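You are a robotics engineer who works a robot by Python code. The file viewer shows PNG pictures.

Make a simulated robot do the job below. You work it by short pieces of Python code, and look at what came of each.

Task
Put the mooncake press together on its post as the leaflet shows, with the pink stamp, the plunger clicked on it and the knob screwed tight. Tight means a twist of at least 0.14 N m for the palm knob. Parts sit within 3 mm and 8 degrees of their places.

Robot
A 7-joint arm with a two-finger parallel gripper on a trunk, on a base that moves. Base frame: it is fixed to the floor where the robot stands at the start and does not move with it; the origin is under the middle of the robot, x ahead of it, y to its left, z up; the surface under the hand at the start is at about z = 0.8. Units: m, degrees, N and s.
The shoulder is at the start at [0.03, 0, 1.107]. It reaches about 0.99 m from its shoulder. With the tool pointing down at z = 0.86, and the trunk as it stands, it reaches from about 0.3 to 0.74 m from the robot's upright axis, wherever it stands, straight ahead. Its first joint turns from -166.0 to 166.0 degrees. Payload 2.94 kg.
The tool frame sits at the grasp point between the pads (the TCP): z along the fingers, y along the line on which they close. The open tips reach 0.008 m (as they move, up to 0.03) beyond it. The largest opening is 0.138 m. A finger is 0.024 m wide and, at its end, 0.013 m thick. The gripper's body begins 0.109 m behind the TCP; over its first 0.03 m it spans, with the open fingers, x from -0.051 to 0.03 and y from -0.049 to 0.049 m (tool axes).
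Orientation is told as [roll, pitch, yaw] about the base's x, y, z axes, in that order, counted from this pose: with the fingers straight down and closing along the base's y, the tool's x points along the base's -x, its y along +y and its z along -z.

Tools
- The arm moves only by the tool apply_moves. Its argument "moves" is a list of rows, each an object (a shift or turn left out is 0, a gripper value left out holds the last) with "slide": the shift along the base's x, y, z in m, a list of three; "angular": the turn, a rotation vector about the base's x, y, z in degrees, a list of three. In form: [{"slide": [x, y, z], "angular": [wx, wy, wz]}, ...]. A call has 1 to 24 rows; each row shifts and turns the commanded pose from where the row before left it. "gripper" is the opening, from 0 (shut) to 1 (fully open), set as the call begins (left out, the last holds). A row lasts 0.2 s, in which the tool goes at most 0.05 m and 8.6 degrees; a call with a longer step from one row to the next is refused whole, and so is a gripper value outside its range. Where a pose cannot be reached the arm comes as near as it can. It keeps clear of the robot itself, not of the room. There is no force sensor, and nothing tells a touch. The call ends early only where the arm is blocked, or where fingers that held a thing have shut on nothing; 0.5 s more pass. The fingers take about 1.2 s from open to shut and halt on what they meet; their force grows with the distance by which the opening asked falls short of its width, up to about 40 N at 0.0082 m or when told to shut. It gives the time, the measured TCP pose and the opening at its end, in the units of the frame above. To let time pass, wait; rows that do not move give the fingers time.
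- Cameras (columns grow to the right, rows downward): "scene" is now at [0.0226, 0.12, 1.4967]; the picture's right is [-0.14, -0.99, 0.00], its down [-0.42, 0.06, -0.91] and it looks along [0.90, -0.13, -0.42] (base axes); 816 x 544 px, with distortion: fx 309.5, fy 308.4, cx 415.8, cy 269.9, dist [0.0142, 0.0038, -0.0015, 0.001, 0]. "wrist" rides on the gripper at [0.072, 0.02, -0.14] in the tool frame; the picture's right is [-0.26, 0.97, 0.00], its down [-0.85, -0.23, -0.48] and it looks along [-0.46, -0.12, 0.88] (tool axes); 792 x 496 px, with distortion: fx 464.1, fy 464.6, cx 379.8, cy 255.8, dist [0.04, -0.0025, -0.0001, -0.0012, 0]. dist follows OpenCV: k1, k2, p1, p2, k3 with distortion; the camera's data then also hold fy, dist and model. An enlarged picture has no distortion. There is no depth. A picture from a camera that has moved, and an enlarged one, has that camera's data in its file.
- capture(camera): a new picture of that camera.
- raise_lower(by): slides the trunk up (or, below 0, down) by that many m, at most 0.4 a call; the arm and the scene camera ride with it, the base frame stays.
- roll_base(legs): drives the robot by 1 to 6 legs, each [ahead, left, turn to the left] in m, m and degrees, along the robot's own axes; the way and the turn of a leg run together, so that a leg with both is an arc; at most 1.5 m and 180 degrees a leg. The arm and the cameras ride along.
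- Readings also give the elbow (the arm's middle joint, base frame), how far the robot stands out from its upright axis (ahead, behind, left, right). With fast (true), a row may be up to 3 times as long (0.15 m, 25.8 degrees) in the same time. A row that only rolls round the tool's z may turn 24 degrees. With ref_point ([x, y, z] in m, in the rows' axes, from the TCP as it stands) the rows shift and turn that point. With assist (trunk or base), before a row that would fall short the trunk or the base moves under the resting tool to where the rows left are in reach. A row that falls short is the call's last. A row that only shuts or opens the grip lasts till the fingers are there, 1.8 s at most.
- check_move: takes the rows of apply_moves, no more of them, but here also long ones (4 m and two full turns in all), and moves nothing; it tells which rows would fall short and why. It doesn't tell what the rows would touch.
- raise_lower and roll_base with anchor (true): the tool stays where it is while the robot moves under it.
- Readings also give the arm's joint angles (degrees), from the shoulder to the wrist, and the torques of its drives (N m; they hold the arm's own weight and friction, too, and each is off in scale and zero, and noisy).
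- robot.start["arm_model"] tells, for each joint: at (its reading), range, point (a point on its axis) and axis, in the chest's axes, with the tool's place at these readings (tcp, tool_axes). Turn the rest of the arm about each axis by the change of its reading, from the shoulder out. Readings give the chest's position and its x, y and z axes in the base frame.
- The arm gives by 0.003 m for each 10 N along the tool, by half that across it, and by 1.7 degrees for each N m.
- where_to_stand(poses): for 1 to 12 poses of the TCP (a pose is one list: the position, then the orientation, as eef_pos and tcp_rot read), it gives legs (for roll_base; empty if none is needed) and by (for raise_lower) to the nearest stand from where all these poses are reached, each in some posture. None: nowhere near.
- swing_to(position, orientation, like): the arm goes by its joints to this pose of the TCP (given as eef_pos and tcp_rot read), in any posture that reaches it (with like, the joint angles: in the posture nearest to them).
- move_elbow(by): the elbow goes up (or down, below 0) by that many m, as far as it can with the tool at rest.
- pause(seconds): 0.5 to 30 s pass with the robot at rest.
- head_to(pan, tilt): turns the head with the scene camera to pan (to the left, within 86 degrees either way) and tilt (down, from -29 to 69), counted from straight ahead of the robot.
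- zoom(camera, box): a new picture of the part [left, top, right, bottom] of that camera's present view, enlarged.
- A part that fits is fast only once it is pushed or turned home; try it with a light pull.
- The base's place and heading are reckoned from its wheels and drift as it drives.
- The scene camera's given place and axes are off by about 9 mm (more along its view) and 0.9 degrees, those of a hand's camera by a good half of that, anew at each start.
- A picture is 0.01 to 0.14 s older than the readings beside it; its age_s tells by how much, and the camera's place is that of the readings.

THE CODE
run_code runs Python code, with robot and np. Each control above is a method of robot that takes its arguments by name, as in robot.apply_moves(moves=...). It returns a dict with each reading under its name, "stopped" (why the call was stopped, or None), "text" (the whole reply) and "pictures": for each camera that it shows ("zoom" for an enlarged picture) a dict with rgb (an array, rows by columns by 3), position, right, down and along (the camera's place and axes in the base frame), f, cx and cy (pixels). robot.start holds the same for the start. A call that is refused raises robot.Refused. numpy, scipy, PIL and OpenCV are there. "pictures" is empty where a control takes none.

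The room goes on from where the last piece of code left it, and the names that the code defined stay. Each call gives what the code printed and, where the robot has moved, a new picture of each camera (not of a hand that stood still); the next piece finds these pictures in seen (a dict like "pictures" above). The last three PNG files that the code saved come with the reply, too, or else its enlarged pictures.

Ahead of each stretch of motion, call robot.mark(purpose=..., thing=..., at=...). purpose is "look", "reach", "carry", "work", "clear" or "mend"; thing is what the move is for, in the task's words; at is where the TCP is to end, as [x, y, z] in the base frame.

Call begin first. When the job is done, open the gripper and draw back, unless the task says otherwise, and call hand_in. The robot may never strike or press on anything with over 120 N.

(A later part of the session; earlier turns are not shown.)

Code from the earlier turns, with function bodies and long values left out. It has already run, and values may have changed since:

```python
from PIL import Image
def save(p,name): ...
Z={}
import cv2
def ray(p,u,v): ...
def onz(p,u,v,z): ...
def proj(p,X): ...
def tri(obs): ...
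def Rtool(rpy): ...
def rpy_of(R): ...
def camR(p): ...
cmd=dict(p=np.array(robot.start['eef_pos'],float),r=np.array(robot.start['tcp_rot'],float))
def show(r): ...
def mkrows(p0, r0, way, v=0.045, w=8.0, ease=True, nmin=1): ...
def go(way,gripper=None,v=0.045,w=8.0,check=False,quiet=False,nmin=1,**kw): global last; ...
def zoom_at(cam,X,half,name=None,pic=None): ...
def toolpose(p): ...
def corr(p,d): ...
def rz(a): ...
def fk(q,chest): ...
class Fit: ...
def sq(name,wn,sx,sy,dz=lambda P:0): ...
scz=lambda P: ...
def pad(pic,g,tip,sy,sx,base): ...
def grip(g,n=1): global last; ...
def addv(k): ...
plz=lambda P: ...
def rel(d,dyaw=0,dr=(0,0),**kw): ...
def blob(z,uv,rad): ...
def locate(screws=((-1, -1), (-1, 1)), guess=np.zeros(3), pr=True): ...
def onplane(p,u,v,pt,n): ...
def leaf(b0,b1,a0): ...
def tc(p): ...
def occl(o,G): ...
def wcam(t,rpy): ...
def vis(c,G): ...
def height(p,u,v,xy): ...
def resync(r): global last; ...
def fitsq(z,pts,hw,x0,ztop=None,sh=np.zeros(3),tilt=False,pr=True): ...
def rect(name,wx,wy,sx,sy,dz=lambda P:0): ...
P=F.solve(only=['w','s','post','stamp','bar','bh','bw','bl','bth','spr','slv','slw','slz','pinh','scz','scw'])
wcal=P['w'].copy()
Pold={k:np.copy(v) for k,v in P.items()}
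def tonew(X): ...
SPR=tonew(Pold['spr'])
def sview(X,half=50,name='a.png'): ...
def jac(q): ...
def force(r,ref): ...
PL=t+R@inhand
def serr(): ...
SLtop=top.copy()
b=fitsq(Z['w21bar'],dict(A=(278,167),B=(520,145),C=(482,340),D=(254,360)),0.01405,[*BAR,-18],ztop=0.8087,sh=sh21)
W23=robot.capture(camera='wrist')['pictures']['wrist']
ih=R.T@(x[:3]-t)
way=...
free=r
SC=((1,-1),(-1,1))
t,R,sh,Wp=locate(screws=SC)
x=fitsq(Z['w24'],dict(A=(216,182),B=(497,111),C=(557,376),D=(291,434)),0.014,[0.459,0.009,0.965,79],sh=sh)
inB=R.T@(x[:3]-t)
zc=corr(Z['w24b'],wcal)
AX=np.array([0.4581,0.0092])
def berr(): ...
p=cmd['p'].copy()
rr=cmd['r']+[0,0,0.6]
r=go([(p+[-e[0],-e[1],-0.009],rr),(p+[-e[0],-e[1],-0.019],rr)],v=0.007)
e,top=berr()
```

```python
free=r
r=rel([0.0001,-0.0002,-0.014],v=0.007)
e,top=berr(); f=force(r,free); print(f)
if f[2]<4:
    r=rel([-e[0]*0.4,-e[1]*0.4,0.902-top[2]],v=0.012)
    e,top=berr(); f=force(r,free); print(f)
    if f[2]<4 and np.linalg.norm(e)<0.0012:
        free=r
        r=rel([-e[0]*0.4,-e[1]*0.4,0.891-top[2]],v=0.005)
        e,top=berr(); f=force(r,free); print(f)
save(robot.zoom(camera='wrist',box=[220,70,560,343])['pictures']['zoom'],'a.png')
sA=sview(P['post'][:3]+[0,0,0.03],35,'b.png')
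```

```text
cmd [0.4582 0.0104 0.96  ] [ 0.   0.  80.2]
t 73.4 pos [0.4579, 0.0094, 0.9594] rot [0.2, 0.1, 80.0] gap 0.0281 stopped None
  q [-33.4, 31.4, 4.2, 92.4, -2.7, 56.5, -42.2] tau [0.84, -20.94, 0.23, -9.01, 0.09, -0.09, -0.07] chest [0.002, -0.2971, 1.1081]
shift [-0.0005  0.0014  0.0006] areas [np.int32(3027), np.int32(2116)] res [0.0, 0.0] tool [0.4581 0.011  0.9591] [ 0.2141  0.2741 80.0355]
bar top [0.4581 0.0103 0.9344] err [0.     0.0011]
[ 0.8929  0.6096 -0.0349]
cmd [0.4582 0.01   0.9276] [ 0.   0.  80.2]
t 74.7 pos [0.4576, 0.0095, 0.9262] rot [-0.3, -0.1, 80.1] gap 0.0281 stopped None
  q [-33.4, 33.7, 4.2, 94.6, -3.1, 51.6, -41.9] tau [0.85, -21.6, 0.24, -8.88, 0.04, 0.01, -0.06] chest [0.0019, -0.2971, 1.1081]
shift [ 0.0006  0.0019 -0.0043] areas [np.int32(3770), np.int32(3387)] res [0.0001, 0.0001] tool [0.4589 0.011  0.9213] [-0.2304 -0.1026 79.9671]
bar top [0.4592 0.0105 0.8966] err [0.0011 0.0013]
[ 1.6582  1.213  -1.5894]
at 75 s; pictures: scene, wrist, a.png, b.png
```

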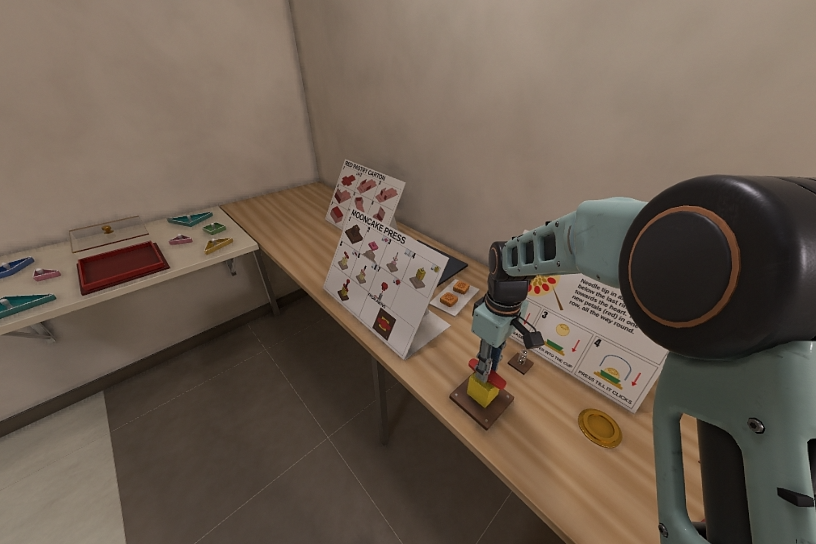

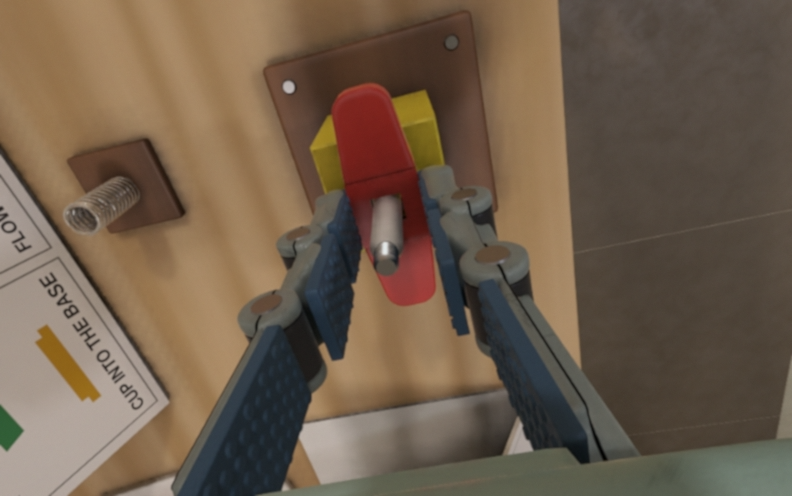

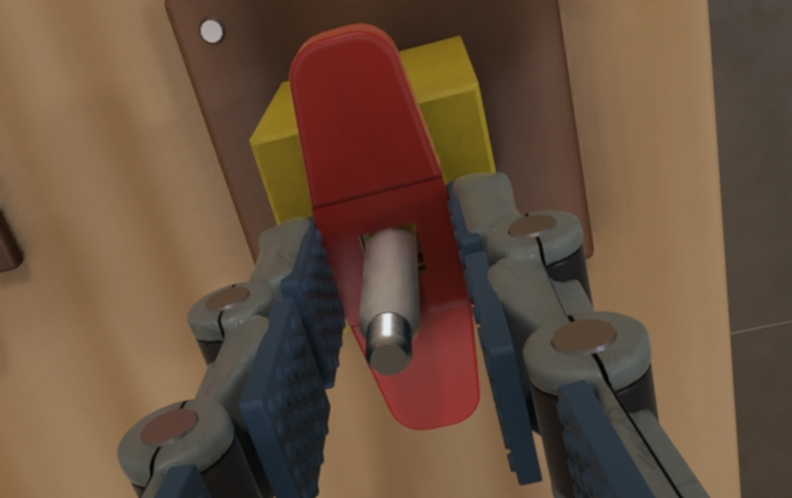

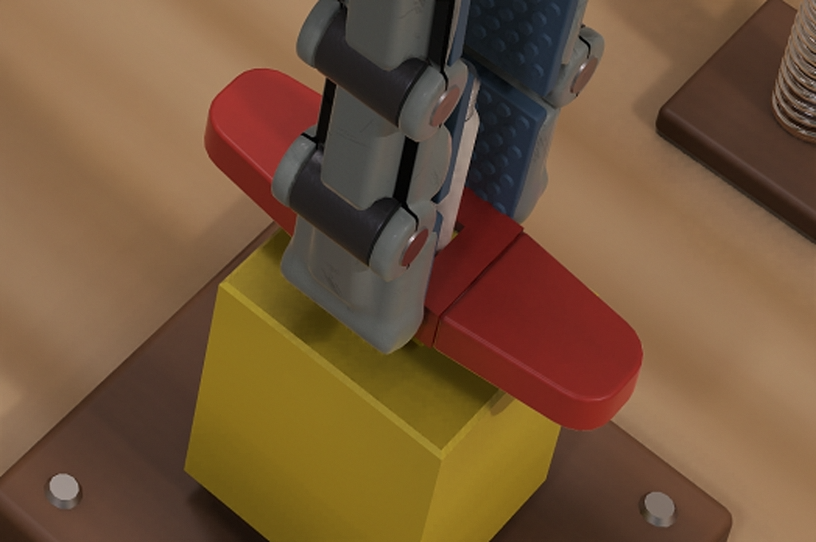

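```python
def blob(z,uv,rad):
    im=cv2.GaussianBlur(z['rgb'].astype(float),(0,0),1.0); g=im[...,2]
    H,W=g.shape; yy,xx=np.mgrid[:H,:W]; m=(xx-uv[0])**2+(yy-uv[1])**2<min(rad,90)**2
    bg=np.median(g[m]); hi=np.percentile(g[m],97)
    th=bg+(0.6 if hi>150 else 0.45)*(hi-bg)
    mm=cv2.morphologyEx(((g>th)&m&(g/im[...,0]>0.7)).astype(np.uint8),cv2.MORPH_OPEN,np.ones((5,5),np.uint8))
    n,lab,st_,c=cv2.connectedComponentsWithStats(mm)
    i=1+np.argmax(st_[1:,4]); return c[i],st_[i,4]
SC=((1,-1),(-1,-1))
e,top=berr()
t,R,sh,Wp=locate(screws=SC,pr=False)
Z['w25']=robot.zoom(camera='wrist',box=[295,80,455,180])['pictures']['zoom']; save(Z['w25'],'a.png')
Z['w25b']=robot.zoom(camera='wrist',box=[310,185,470,285])['pictures']['zoom']; save(Z['w25b'],'b.png')
for k,X in [('w25',np.r_[AX,SLtop[2]]+rz(-10.4)@np.array([-.026,-.026,0])),('w25',np.r_[AX,SLtop[2]]+rz(-10.4)@np.array([.026,-.026,0])),('w25b',np.r_[AX,0.9476])]:
    print(k,proj(corr(Z[k],wcal),X-sh))
```

```text
shift [-0.0007  0.0016  0.001 ] areas [np.int32(3773), np.int32(4376)] res [0.0001, 0.0001] tool [0.4576 0.0108 0.9266] [-0.2304 -0.1026 79.9671]
bar top [0.4579 0.0102 0.9019] err [-0.0002  0.001 ]
w25 [[692.7568 168.7765]]
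w25 [[ 77.4067 327.4501]]
w25b [[375.2504 406.3395]]
at 75 s; pictures: a.png, b.png
```

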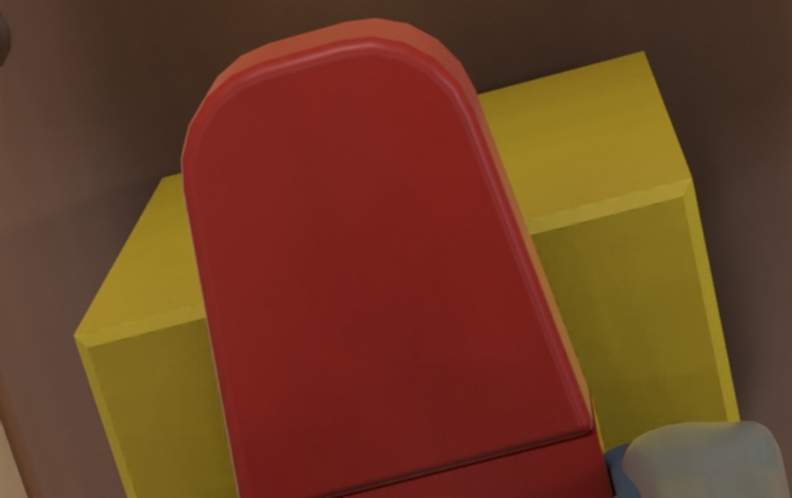

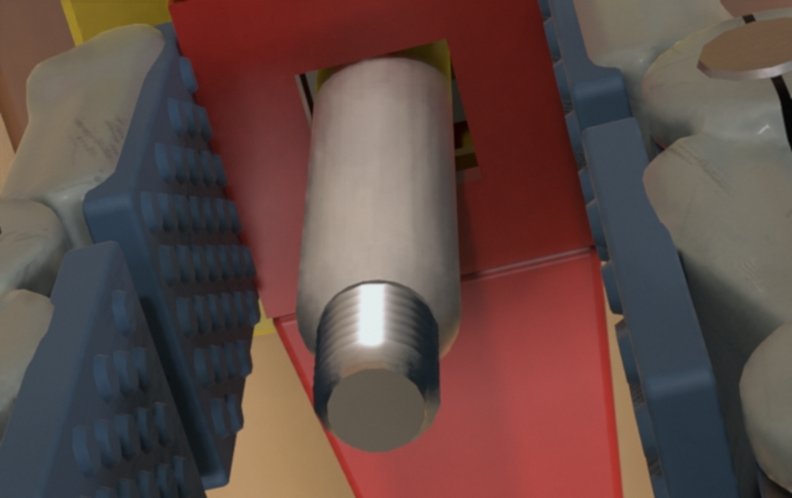

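```python
free=r
r=rel([0.0001,-0.0003,-0.011],v=0.005)
e,top=berr(); f=force(r,free); print(f)
sA=sview(P['post'][:3]+[0,0,0.03],35,None)
if top[2]<0.8965:
    robot.mark(purpose='work',thing='red finger bar',at=[0.458,0.010,0.9165])
    r=rel([0,0,-0.005],v=0.003)
    e,top=berr(); f=force(r,free); print(f)
sB=sview(P['post'][:3]+[0,0,0.03],35,None)
Image.fromarray(np.hstack([sA['rgb'][:,170:670],sB['rgb'][:,170:670]])).save('a.png')
save(robot.zoom(camera='wrist',box=[295,80,455,180])['pictures']['zoom'],'b.png')
```

```text
cmd [0.4583 0.0097 0.9166] [ 0.   0.  80.2]
t 75.4 pos [0.4574, 0.0091, 0.9171] rot [-0.3, -0.1, 80.1] gap 0.0281 stopped None
  q [-33.4, 34.5, 4.2, 95.0, -3.2, 50.4, -41.8] tau [0.92, -19.04, 0.29, -7.94, 0.03, -0.11, -0.08] chest [0.0018, -0.2972, 1.1082]
shift [-0.0014  0.001   0.0006] areas [np.int32(3994), np.int32(4673)] res [0.0, 0.0] tool [0.4572 0.0103 0.9174] [-0.1797 -0.0334 79.9941]
bar top [0.4574 0.0097 0.8927] err [-0.0007  0.0005]
[-0.7549 -0.6148  5.1195]
cmd [0.4583 0.0097 0.9116] [ 0.   0.  80.2]
t 76.0 pos [0.4574, 0.0091, 0.917] rot [-0.4, -0.1, 80.1] gap 0.0281 stopped None
  q [-33.4, 34.6, 4.2, 94.9, -3.2, 50.4, -41.7] tau [0.69, -13.2, -0.09, -5.41, -0.03, -0.49, -0.01] chest [0.0011, -0.2979, 1.1073]
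shift [-0.0014  0.001   0.0006] areas [np.int32(3998), np.int32(4690)] res [0.0001, 0.0001] tool [0.4572 0.0103 0.9172] [-0.2324 -0.046  79.9788]
bar top [0.4574 0.0097 0.8925] err [-0.0007  0.0005]
[-2.1878 -1.67   16.8341]
at 76 s; pictures: scene, wrist, a.png, b.png
```

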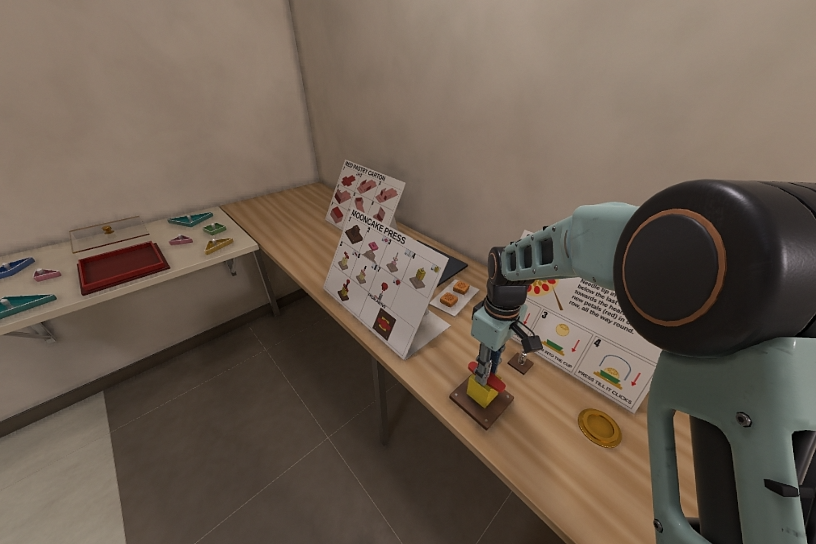

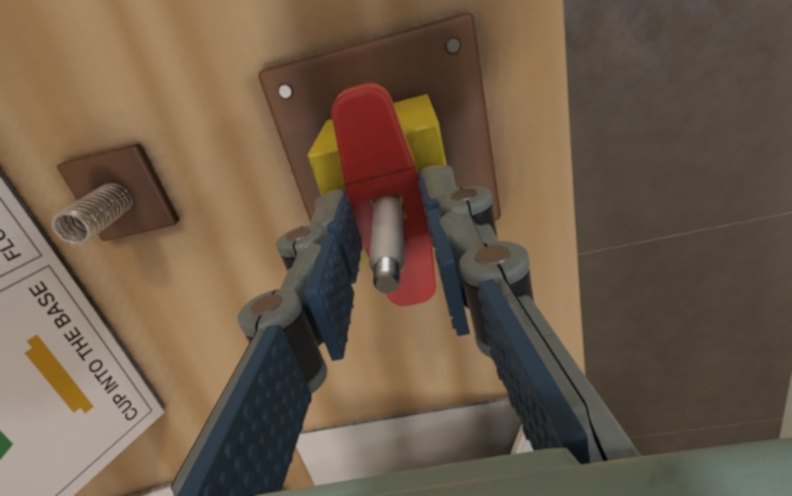

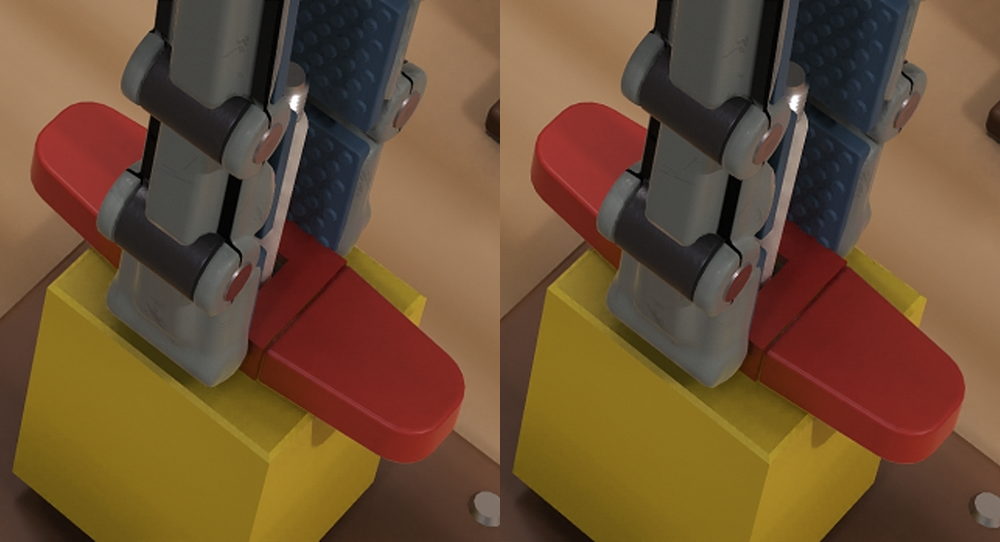

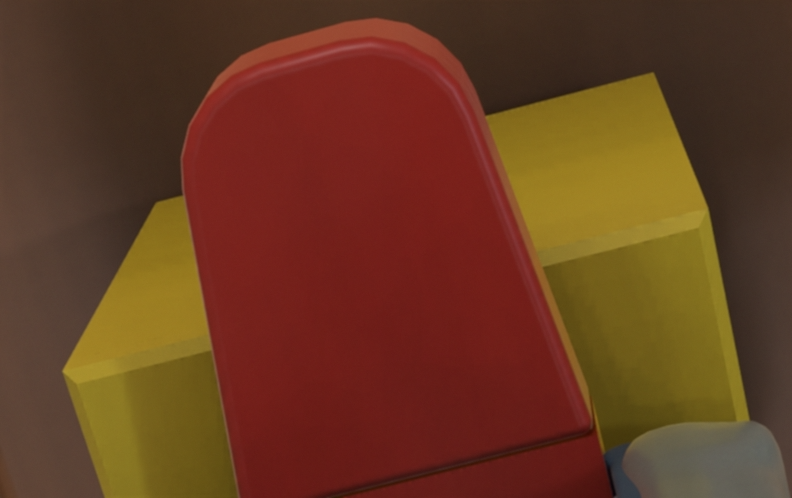

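```python
r=rel([0,0,0.0098],v=0.005)
e,top=berr(); f=force(r,free); print(f)
sC=sview(P['post'][:3]+[0,0,0.03],35,None)
Image.fromarray(np.hstack([sB['rgb'][:,170:670],sC['rgb'][:,170:670]])).save('a.png')
save(robot.zoom(camera='wrist',box=[295,80,455,180])['pictures']['zoom'],'b.png')
```

```text
cmd [0.4583 0.0097 0.9214] [ 0.   0.  80.2]
t 76.8 pos [0.4578, 0.0089, 0.9194] rot [-0.3, -0.1, 80.1] gap 0.0281 stopped None
  q [-33.3, 34.2, 4.3, 95.0, -3.2, 50.8, -41.8] tau [0.93, -21.67, 0.31, -9.08, 0.05, 0.03, -0.08] chest [0.0025, -0.2974, 1.1077]
shift [-0.0005  0.0007 -0.0007] areas [np.int32(3920), np.int32(4573)] res [0.0001, 0.0001] tool [0.4572 0.01   0.9203] [-0.1548  0.0226 79.9559]
bar top [0.4574 0.0094 0.8956] err [-0.0007  0.0002]
[-0.1825 -0.1254 -0.1234]
at 77 s; pictures: scene, wrist, a.png, b.png
```

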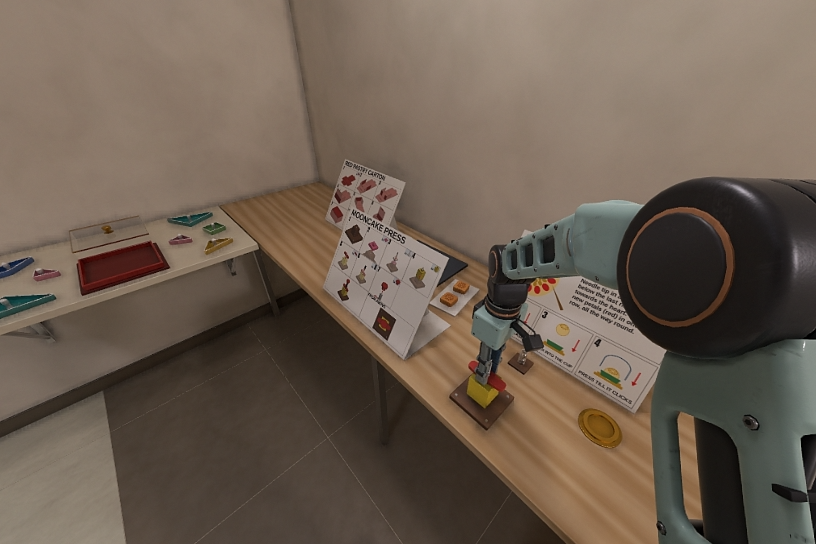

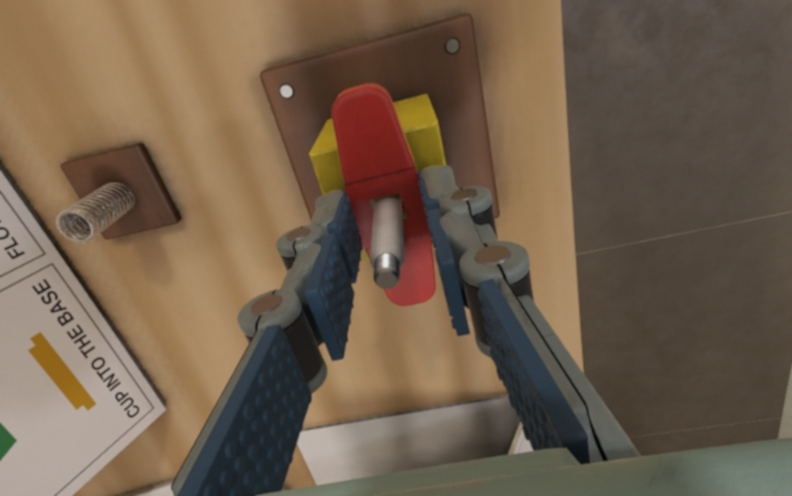

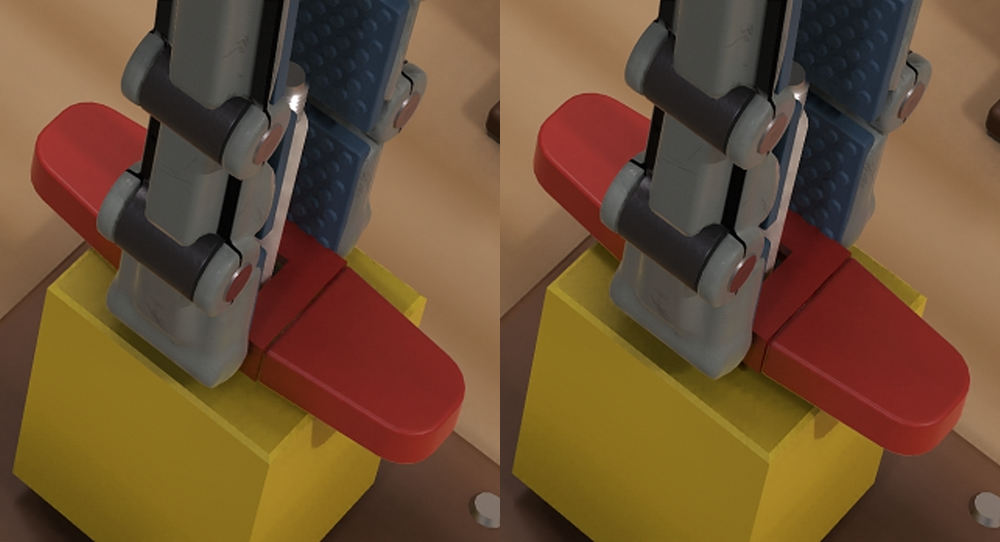

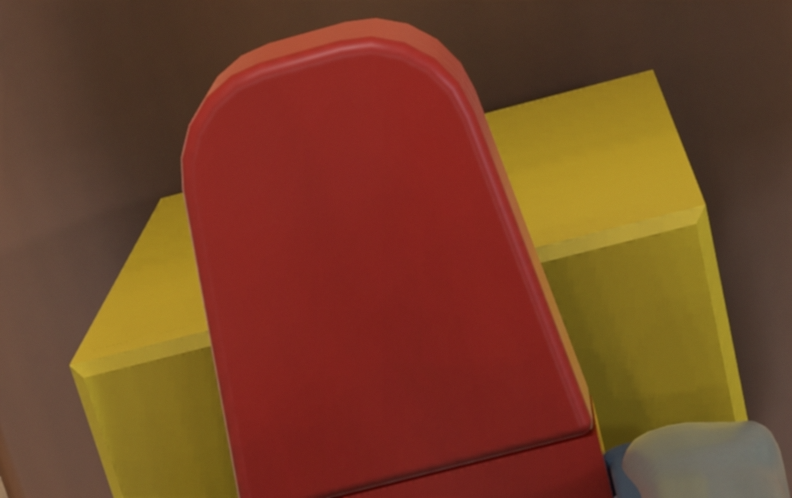

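```python
r=rel([0.0004,0,-0.0145],v=0.005)
e,top=berr(); f=force(r,free); print(f)
sC=sview(P['post'][:3]+[0,0,0.03],35,None)
Image.fromarray(np.hstack([sB['rgb'][:,170:670],sC['rgb'][:,170:670]])).save('a.png')
Z['w26']=robot.zoom(camera='wrist',box=[295,80,455,180])['pictures']['zoom']; save(Z['w26'],'b.png')
Z['w26b']=robot.zoom(camera='wrist',box=[322,165,454,248])['pictures']['zoom']; save(Z['w26b'],'c.png')
```

```text
cmd [0.4587 0.0097 0.9069] [ 0.   0.  80.2]
t 77.7 pos [0.4586, 0.0082, 0.917] rot [-0.4, -0.1, 80.1] gap 0.0281 stopped None
  q [-33.3, 35.0, 4.3, 94.5, -3.3, 50.6, -41.7] tau [0.32, -7.8, -0.54, -2.95, -0.05, -0.98, -0.02] chest [0.001, -0.2987, 1.1092]
shift [-0.0002  0.0021 -0.0005] areas [np.int32(4010), np.int32(4710)] res [0.0, 0.0] tool [0.4581 0.0108 0.917 ] [-0.2671  0.0633 79.9544]
bar top [0.4584 0.0101 0.8924] err [0.0003 0.0009]
[-3.4135 -2.6625 27.7161]
at 78 s; pictures: scene, wrist, a.png, b.png, c.png
```

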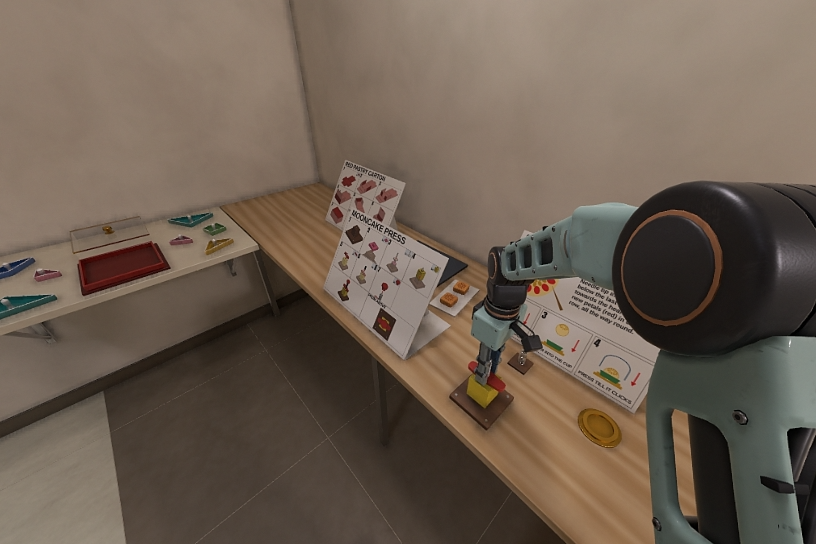

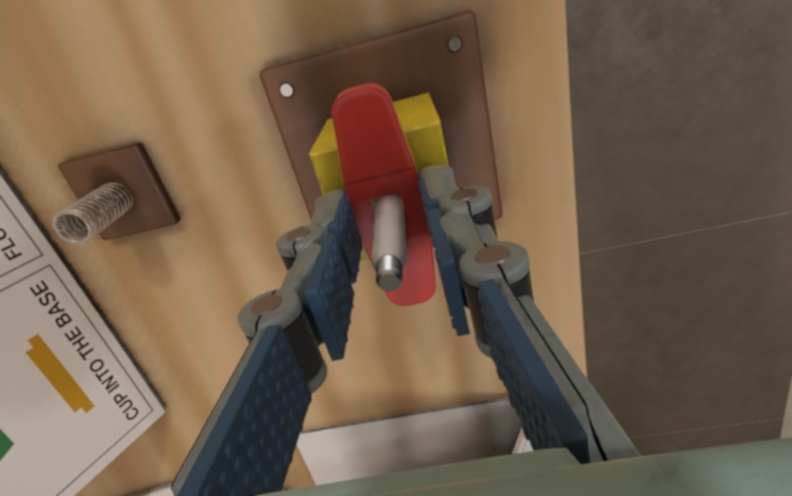

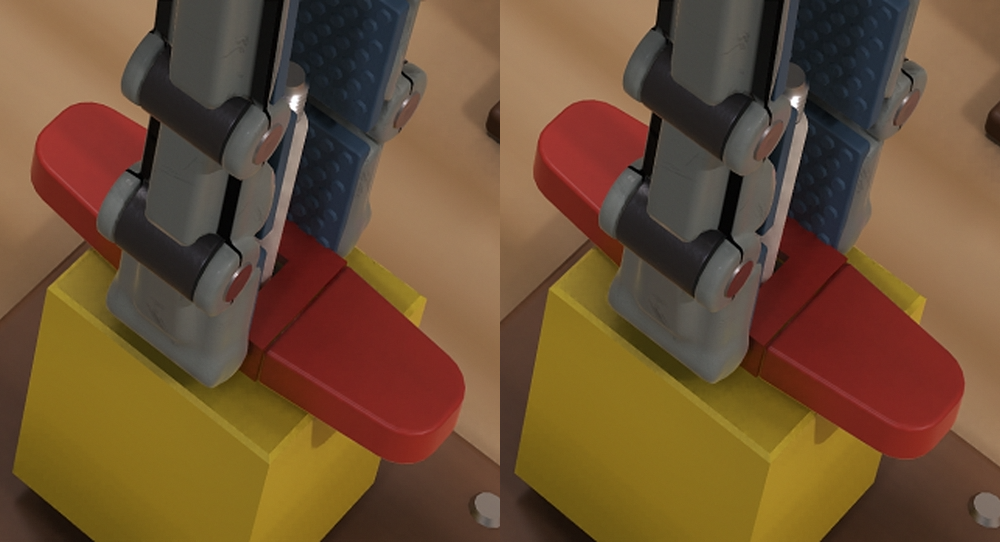

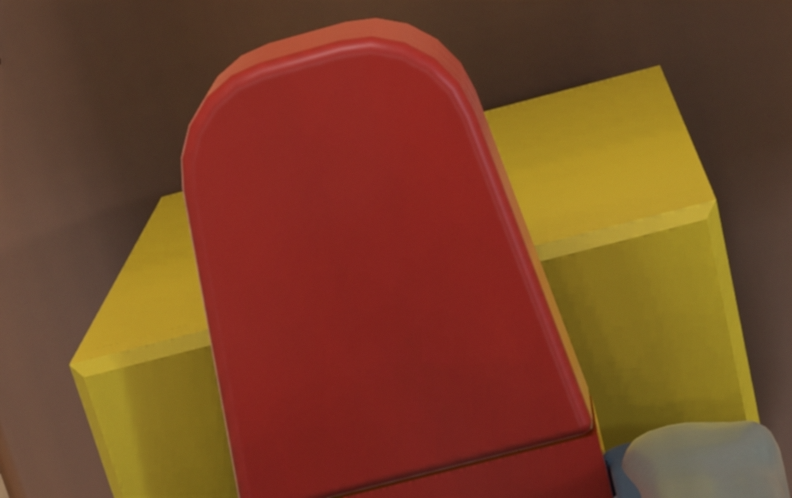

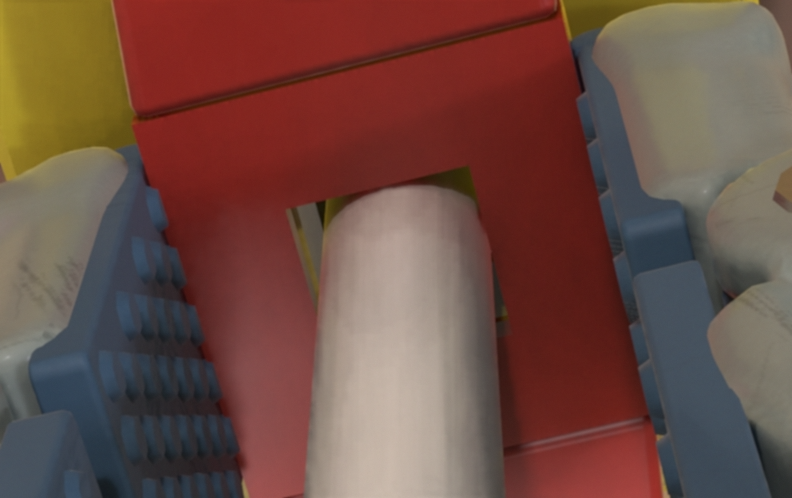

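```python
z=corr(Z['w5spr'],wcal); dep=(Pold['spr']-z['position'])@z['along']; print('spring OD',137/z['f']*dep,'ID',104/z['f']*dep)
robot.mark(purpose='clear',thing='red finger bar',at=[0.458,0.009,0.995])
r=rel([-0.0002,-0.0003,0.0105],v=0.006)
r=grip(0.33)
t,R,sh27,W27=locate(screws=SC)
Z['w27']=robot.zoom(camera='wrist',box=[220,70,560,343])['pictures']['zoom']; save(Z['w27'],'a.png')
Z['w27s']=zoom_at('wrist',SPR-[0,0,0.02],80,None,corr(W27,wcal))
robot.mark(purpose='reach',thing='spring',at=[float(SPR[0]),float(SPR[1]),0.859])
way=[([0.4585,0.0094,0.96],[0,0,80]),([0.461,0.009,0.997],[0,0,80]),([0.50,-0.001,1.008],[0,0,80]),([0.595,-0.025,0.96],[0,0,79]),([SPR[0],SPR[1],0.903],[0,0,78.5])]
rows=mkrows(cmd['p'],cmd['r'],way,v=0.035); print(np.round(cmd['p']+np.cumsum([x['slide'] for x in rows],0),3))
r=go(way,v=0.035)
W28=robot.capture(camera='wrist')['pictures']['wrist']
Z['w28']=zoom_at('wrist',SPR-[0,0,0.02],80,'b.png',corr(W28,wcal))
sview(P['post'][:3]+[0,0,0.03],40,'c.png');
```

```text
spring OD 0.018857338814519717 ID 0.014315060121971174
cmd [0.4585 0.0094 0.9174] [ 0.   0.  80.2]
t 78.5 pos [0.4584, 0.0078, 0.9173] rot [-0.3, -0.1, 80.1] gap 0.0281 stopped None
  q [-33.2, 34.5, 4.4, 94.9, -3.3, 50.6, -41.7] tau [0.86, -20.84, 0.52, -9.15, 0.03, -0.05, -0.07] chest [0.0032, -0.2982, 1.1083]
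t 79.3 pos [0.4585, 0.008, 0.9165] rot [-0.3, 0.0, 80.1] gap 0.0453 stopped None
  q [-33.2, 34.6, 4.4, 94.9, -3.3, 50.5, -41.7] tau [0.83, -21.14, 0.3, -8.69, 0.03, -0.04, -0.03] chest [0.0032, -0.2982, 1.1085]
shift [-0.0017  0.0023  0.0004] areas [np.int32(4028), np.int32(4690)] res [0.0, 0.0] tool [0.458  0.0104 0.9165] [-0.0817  0.0233 80.1146]
[[ 0.458  0.009  0.937]
 [ 0.459  0.009  0.969]
 [ 0.462  0.009  0.998]
 [ 0.493  0.001  1.008]
 [ 0.525 -0.007  1.004]
 [ 0.557 -0.015  0.991]
 [ 0.584 -0.022  0.972]
 [ 0.6   -0.026  0.951]
 [ 0.611 -0.029  0.921]
 [ 0.614 -0.03   0.903]]
cmd [ 0.6136 -0.03    0.903 ] [ 0.   0.  78.5]
t 81.9 pos [0.614, -0.0308, 0.8999] rot [-0.1, 0.0, 78.7] gap 0.0453 stopped None
  q [-24.3, 53.2, 2.1, 62.7, -2.0, 63.9, -52.8] tau [0.42, -26.95, -0.16, -9.46, -0.01, -0.09, 0.01] chest [0.0032, -0.2982, 1.1083]
at 82 s; pictures: scene, wrist, a.png, b.png, c.png
```

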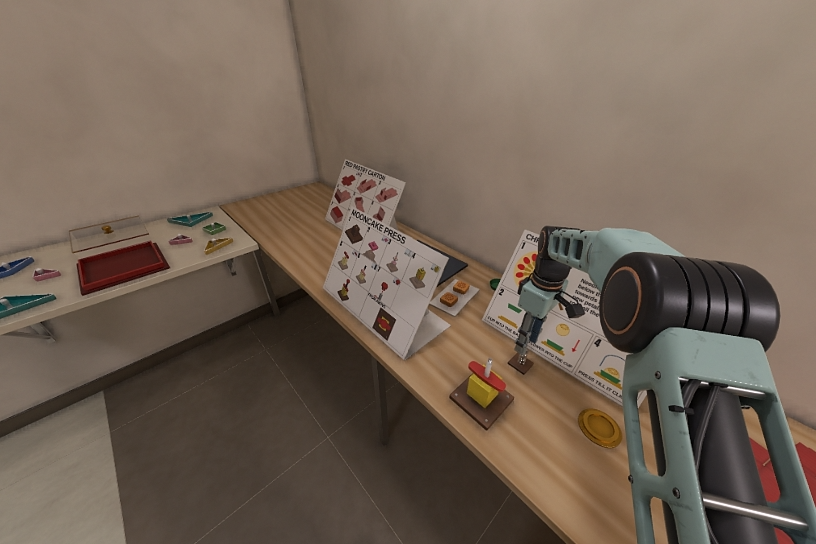

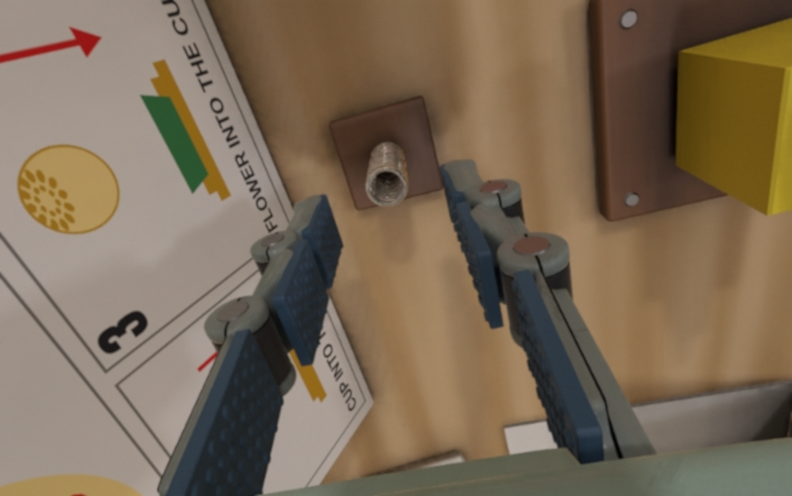

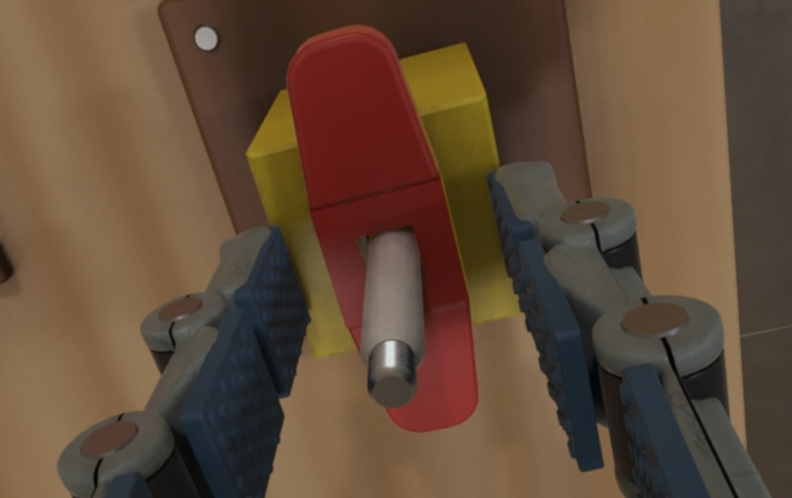

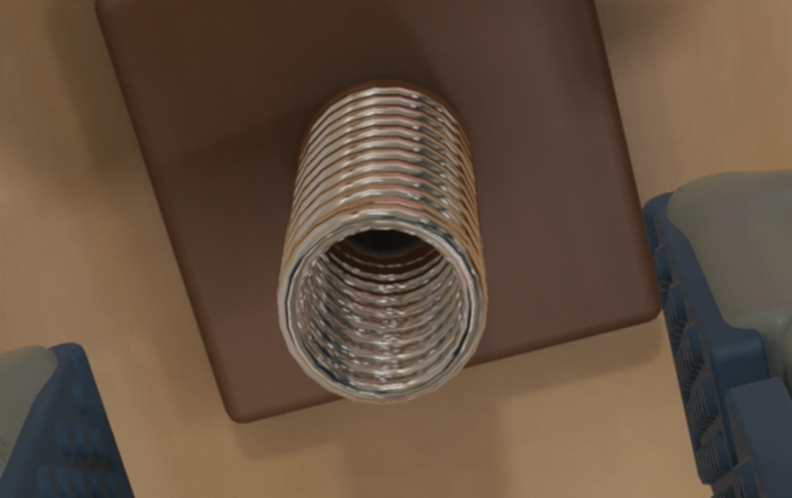

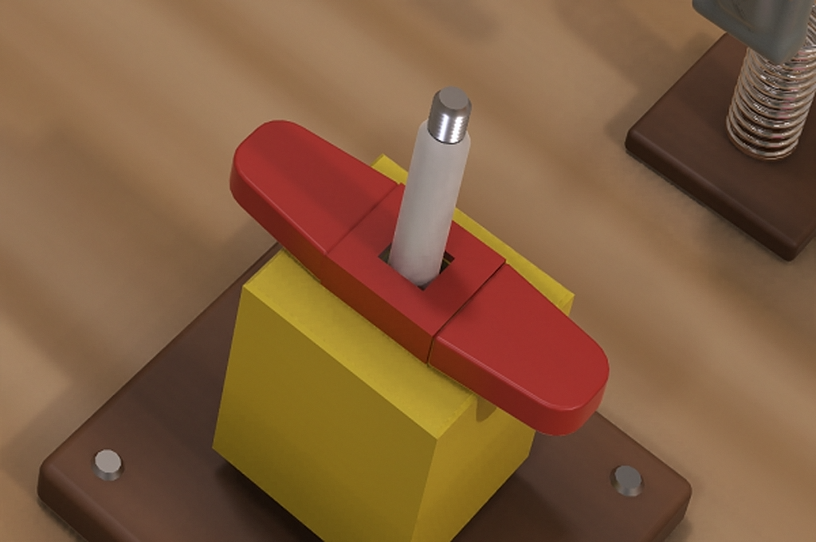

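```python
t,R=toolpose(W28); z=corr(Z['w28'],wcal)
X=onz(z,383,307,0.8495); dep=(X-z['position'])@z['along']; print(X,'OD',208/z['f']*dep,'tool',t,rpy_of(R))
print('base',height(z,384,168,X))
d=np.r_[X[:2]-t[:2],0.8595-t[2]]; print(d)
r=rel(d,gripper=0.27,v=0.015)
W29=robot.capture(camera='wrist')['pictures']['wrist']
Z['w29']=robot.zoom(camera='wrist',box=[290,145,490,270])['pictures']['zoom']; save(Z['w29'],'a.png')
sview(SPR-[0,0,0.01],35,'b.png');
```

```text
[ 0.6141 -0.0315  0.8495] OD 0.018549027453549385 tool [ 0.6132 -0.0304  0.9009] [-0.1987  0.0788 78.6904]
base (array([ 0.6143, -0.0316,  0.8067]), np.float64(0.0002467277833492504))
[ 0.0009 -0.0011 -0.0414]
cmd [ 0.6145 -0.0311  0.8616] [ 0.   0.  78.5]
t 83.2 pos [0.6147, -0.0333, 0.8605] rot [-0.1, 0.0, 78.7] gap 0.0375 stopped None
  q [-24.1, 56.5, 2.2, 63.5, -2.3, 59.9, -52.9] tau [0.65, -27.92, 0.13, -9.26, 0.01, -0.09, -0.03] chest [0.0032, -0.2982, 1.1083]
at 83 s; pictures: scene, wrist, a.png, b.png
```

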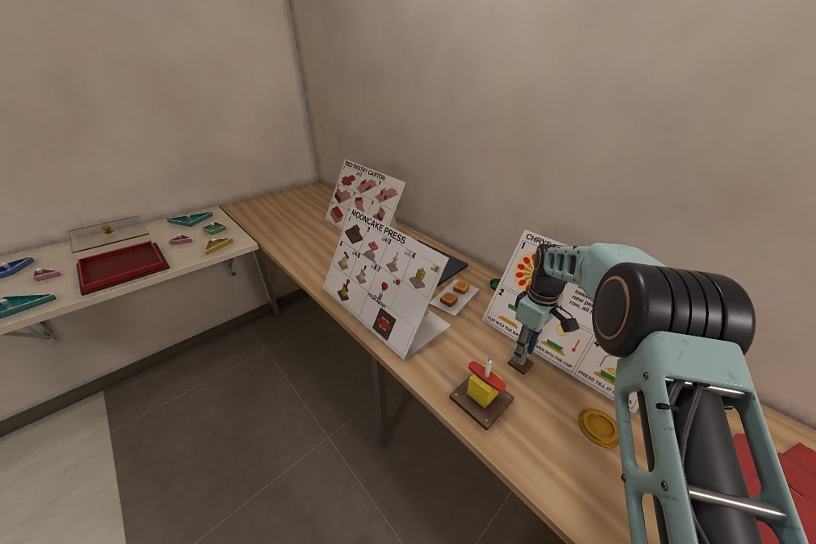

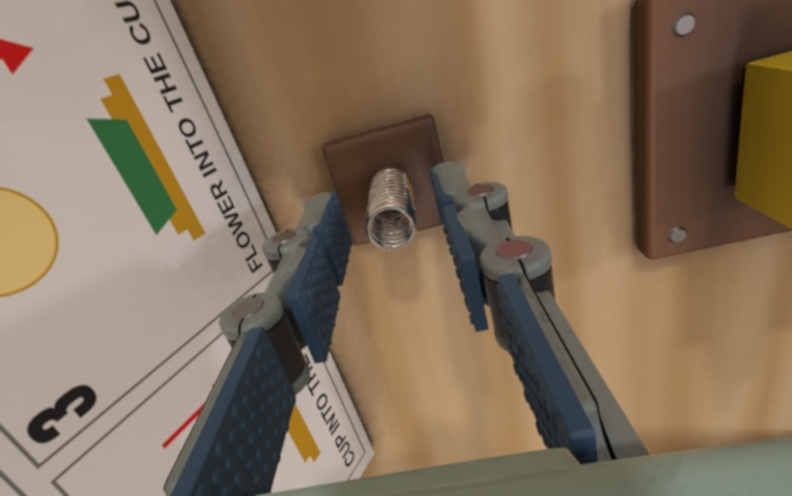

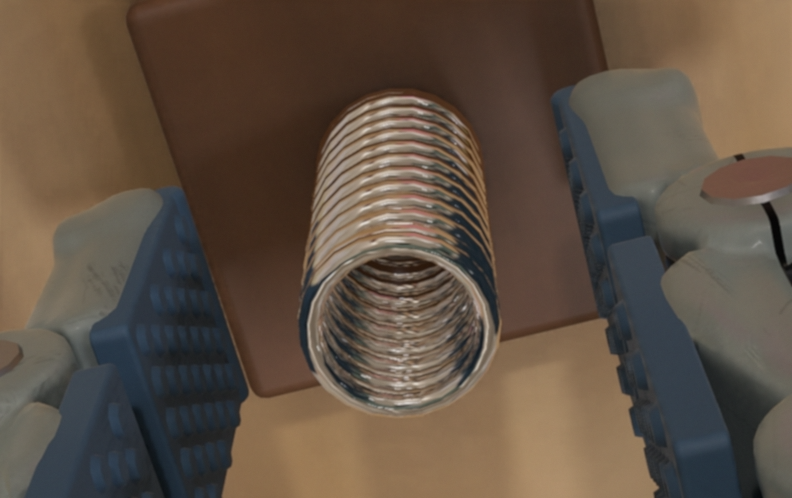

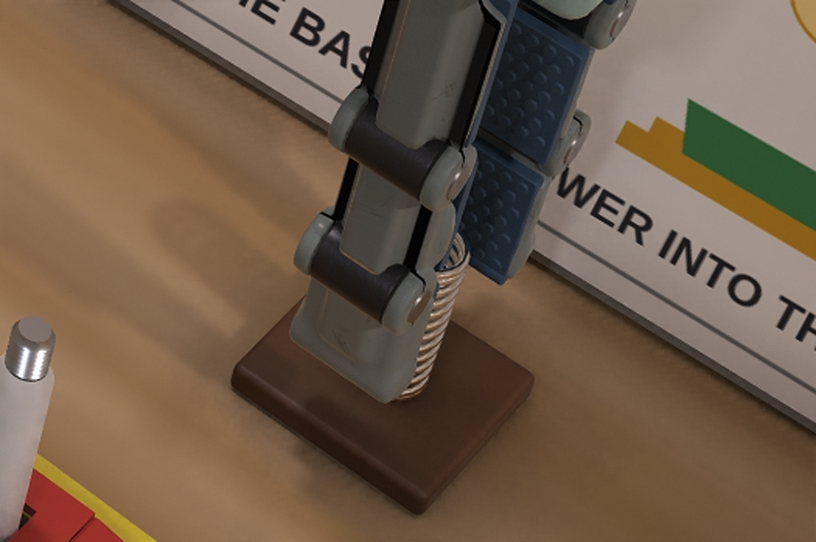

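```python
t,R=toolpose(W29); z=corr(Z['w29'],wcal)
X=onz(z,401,328,0.8495); dep=(X-z['position'])@z['along']; print(R.T@(X-t),'OD',199/z['f']*dep)
r=grip(0.1)
assert 0.015<r['finger_gap']<0.021
robot.mark(purpose='carry',thing='spring',at=[0.458,0.009,0.947])
p=cmd['p'].copy()
way=[(p+[0,0,0.045],[0,0,78.5]),([0.60,-0.027,0.97],[0,0,78.5]),([0.52,-0.006,1.03],[0,0,79]),([0.472,0.006,1.03],[0,0,79.5]),([0.4583,0.0094,1.014],[0,0,79.5])]
rows=mkrows(cmd['p'],cmd['r'],way,v=0.03); print(np.round(cmd['p']+np.cumsum([x['slide'] for x in rows],0),3))
r=go(way,v=0.03); free=r
t,R,sh30,W30=locate(screws=SC)
Z['w30']=robot.zoom(camera='wrist',box=[290,135,490,260])['pictures']['zoom']; save(Z['w30'],'a.png')
Z['s30']=sview(P['post'][:3]+[0,0,0.07],55,'b.png');
```

```text
[-0.0002  0.0006  0.0099] OD 0.0182557691572894
t 84.2 pos [0.6145, -0.0332, 0.8607] rot [-0.1, 0.1, 78.7] gap 0.0181 stopped None
  q [-24.1, 56.5, 2.2, 63.5, -2.3, 59.9, -52.9] tau [0.67, -27.1, -0.02, -9.61, 0.03, -0.01, -0.05] chest [0.0032, -0.2982, 1.1083]
[[ 0.615 -0.031  0.879]
 [ 0.615 -0.031  0.906]
 [ 0.611 -0.03   0.935]
 [ 0.603 -0.028  0.963]
 [ 0.591 -0.025  0.985]
 [ 0.571 -0.019  1.007]
 [ 0.545 -0.012  1.023]
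 [ 0.519 -0.006  1.03 ]
 [ 0.491  0.001  1.03 ]
 [ 0.467  0.007  1.027]
 [ 0.458  0.009  1.014]]
cmd [0.4583 0.0094 1.014 ] [ 0.   0.  79.5]
t 86.9 pos [0.4583, 0.0079, 1.0139] rot [0.3, -0.1, 79.2] gap 0.0181 stopped None
  q [-32.1, 27.5, 5.4, 89.1, -2.6, 63.5, -41.7] tau [1.13, -20.34, 0.5, -10.35, 0.11, -0.02, -0.11] chest [0.0032, -0.2982, 1.1083]
shift [-0.0005  0.0027 -0.0005] areas [np.int32(2222), np.int32(2506)] res [0.0, 0.0] tool [0.4588 0.0092 1.0135] [ 0.1719 -0.0334 79.301 ]
at 87 s; pictures: scene, wrist, a.png, b.png
```

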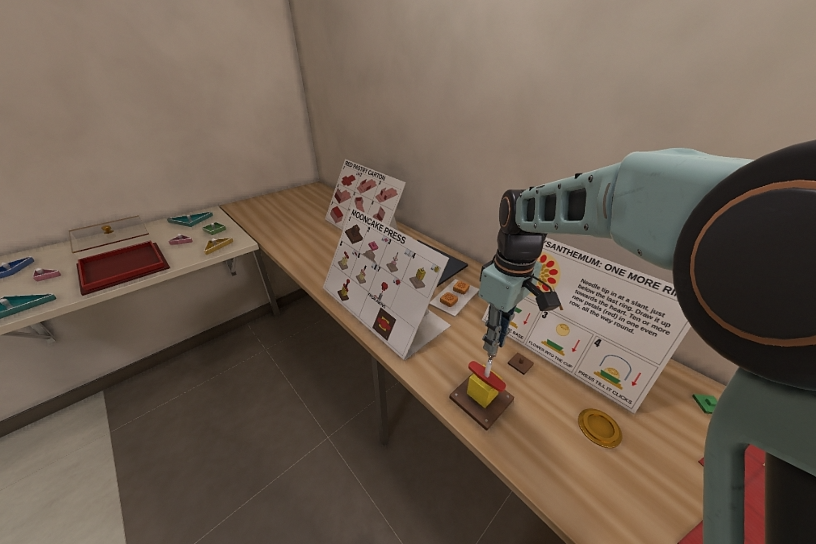

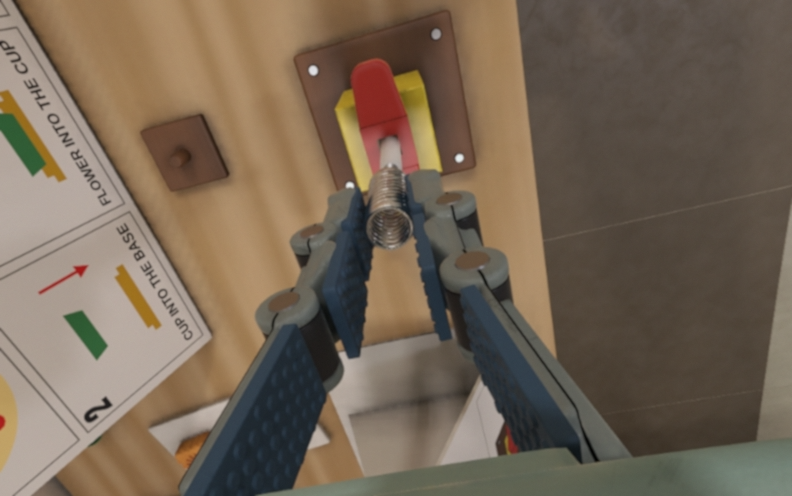

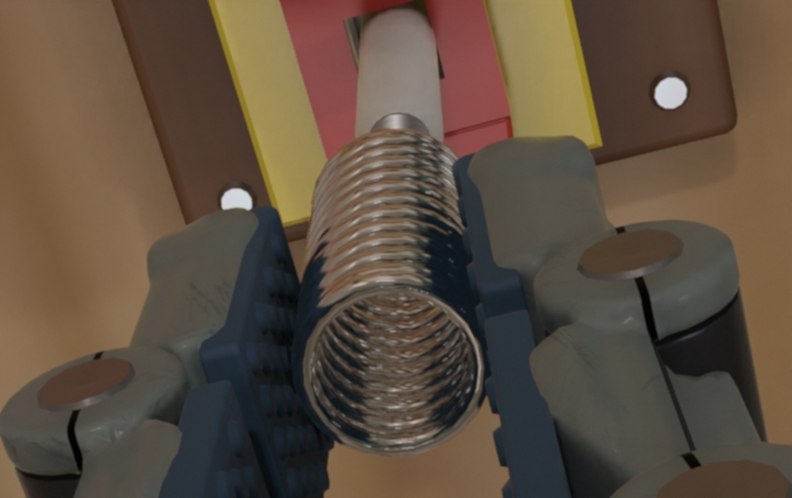

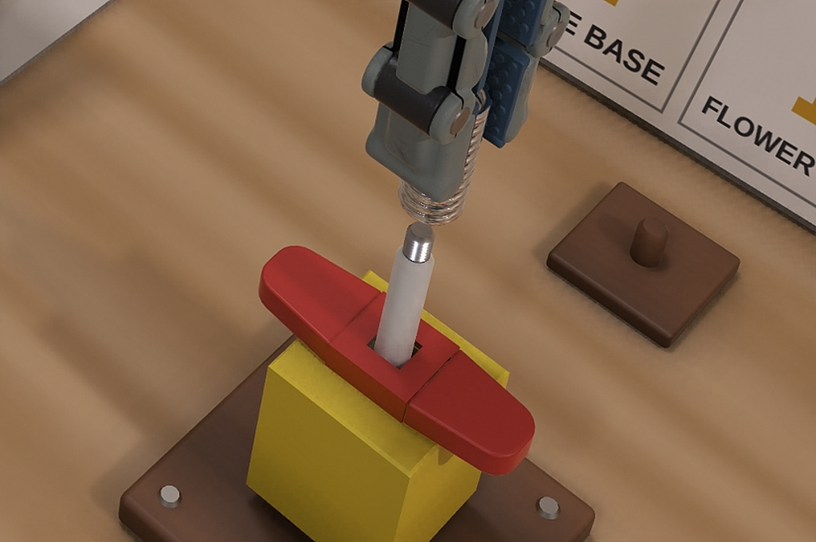

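```python
def cz(z,sh):
    q=corr(z,wcal); q['position']=q['position']+sh; return q
tip=onz(cz(Z['w27'],sh27),392,389,0.9476); print('tip',tip)
z=cz(Z['w30'],sh30); X=onz(z,392,371,t[2]-0.0099); inSp=R.T@(X-t); print(inSp)
print('pred spring bottom near edge',proj(z,t+R@(inSp+[0.0089,0.0024,0.0425])),'shoulder',proj(z,[tip[0]-0.0017,tip[1]-0.0036,0.9388]))
AX=tip[:2]
def sperr():
    t,R,sh,Wp=locate(screws=SC); bot=t+R@(inSp+[0,0,0.0435]); print('spring bottom',bot,'err',bot[:2]-AX); return bot[:2]-AX,bot
e,bot=sperr()
p=cmd['p'].copy(); rr=cmd['r'].copy()
r=go([(p+[-e[0],-e[1],-0.007],rr),(p+[-e[0],-e[1],-0.018],rr)],v=0.007)
e,bot=sperr(); f=force(r,free); print(f)
if f[2]<3 and np.linalg.norm(e)<0.0015:
    free=r
    r=rel([-e[0]*0.5,-e[1]*0.5,-0.012],v=0.006)
    e,bot=sperr(); f=force(r,free); print(f)
save(robot.zoom(camera='wrist',box=[290,135,490,260])['pictures']['zoom'],'a.png')
sview(P['post'][:3]+[0,0,0.06],45,'b.png');
```

```text
tip [0.4578 0.0089 0.9476]
[-0.0003 -0.0003  0.0099]
pred spring bottom near edge [[393.2692 131.3942]] shoulder [[398.0511 108.8898]]
shift [-0.0005  0.0028 -0.0006] areas [np.int32(2222), np.int32(2500)] res [0.0, 0.0] tool [0.4588 0.0092 1.0134] [ 0.1719 -0.0334 79.301 ]
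spring bottom [0.4589 0.0095 0.96  ] err [0.0011 0.0006]
cmd [0.4572 0.0088 0.996 ] [ 0.   0.  79.5]
t 88.2 pos [0.4575, 0.0082, 0.9962] rot [0.3, -0.1, 79.2] gap 0.0181 stopped None
  q [-33.7, 28.6, 3.4, 90.7, -1.6, 60.8, -42.4] tau [0.67, -20.68, 0.14, -9.59, 0.07, -0.01, -0.01] chest [0.0025, -0.2982, 1.1081]
shift [-0.0022  0.0009 -0.0001] areas [np.int32(2458), np.int32(2767)] res [0.0001, 0.0001] tool [0.4579 0.0093 0.9949] [ 0.1611 -0.145  79.2025]
spring bottom [0.4581 0.0097 0.9415] err [0.0002 0.0008]
[ 1.2708  0.8373 -0.5859]
cmd [0.4571 0.0084 0.984 ] [ 0.   0.  79.5]
t 89.1 pos [0.4583, 0.0079, 0.9818] rot [0.2, -0.2, 79.2] gap 0.0181 stopped None
  q [-33.6, 29.2, 3.4, 91.7, -1.7, 59.1, -42.3] tau [0.41, -20.83, 0.07, -9.23, -0.02, -0.08, -0.01] chest [0.0025, -0.2981, 1.1081]
shift [0.0006 0.0005 0.0001] areas [np.int32(2589), np.int32(2983)] res [0.0001, 0.0001] tool [0.4575 0.0088 0.9829] [ 0.1846 -0.1121 79.062 ]
spring bottom [0.4577 0.0092 0.9295] err [-0.0001  0.0003]
[ 0.5486  0.2362 -0.2107]
at 89 s; pictures: scene, wrist, a.png, b.png
```

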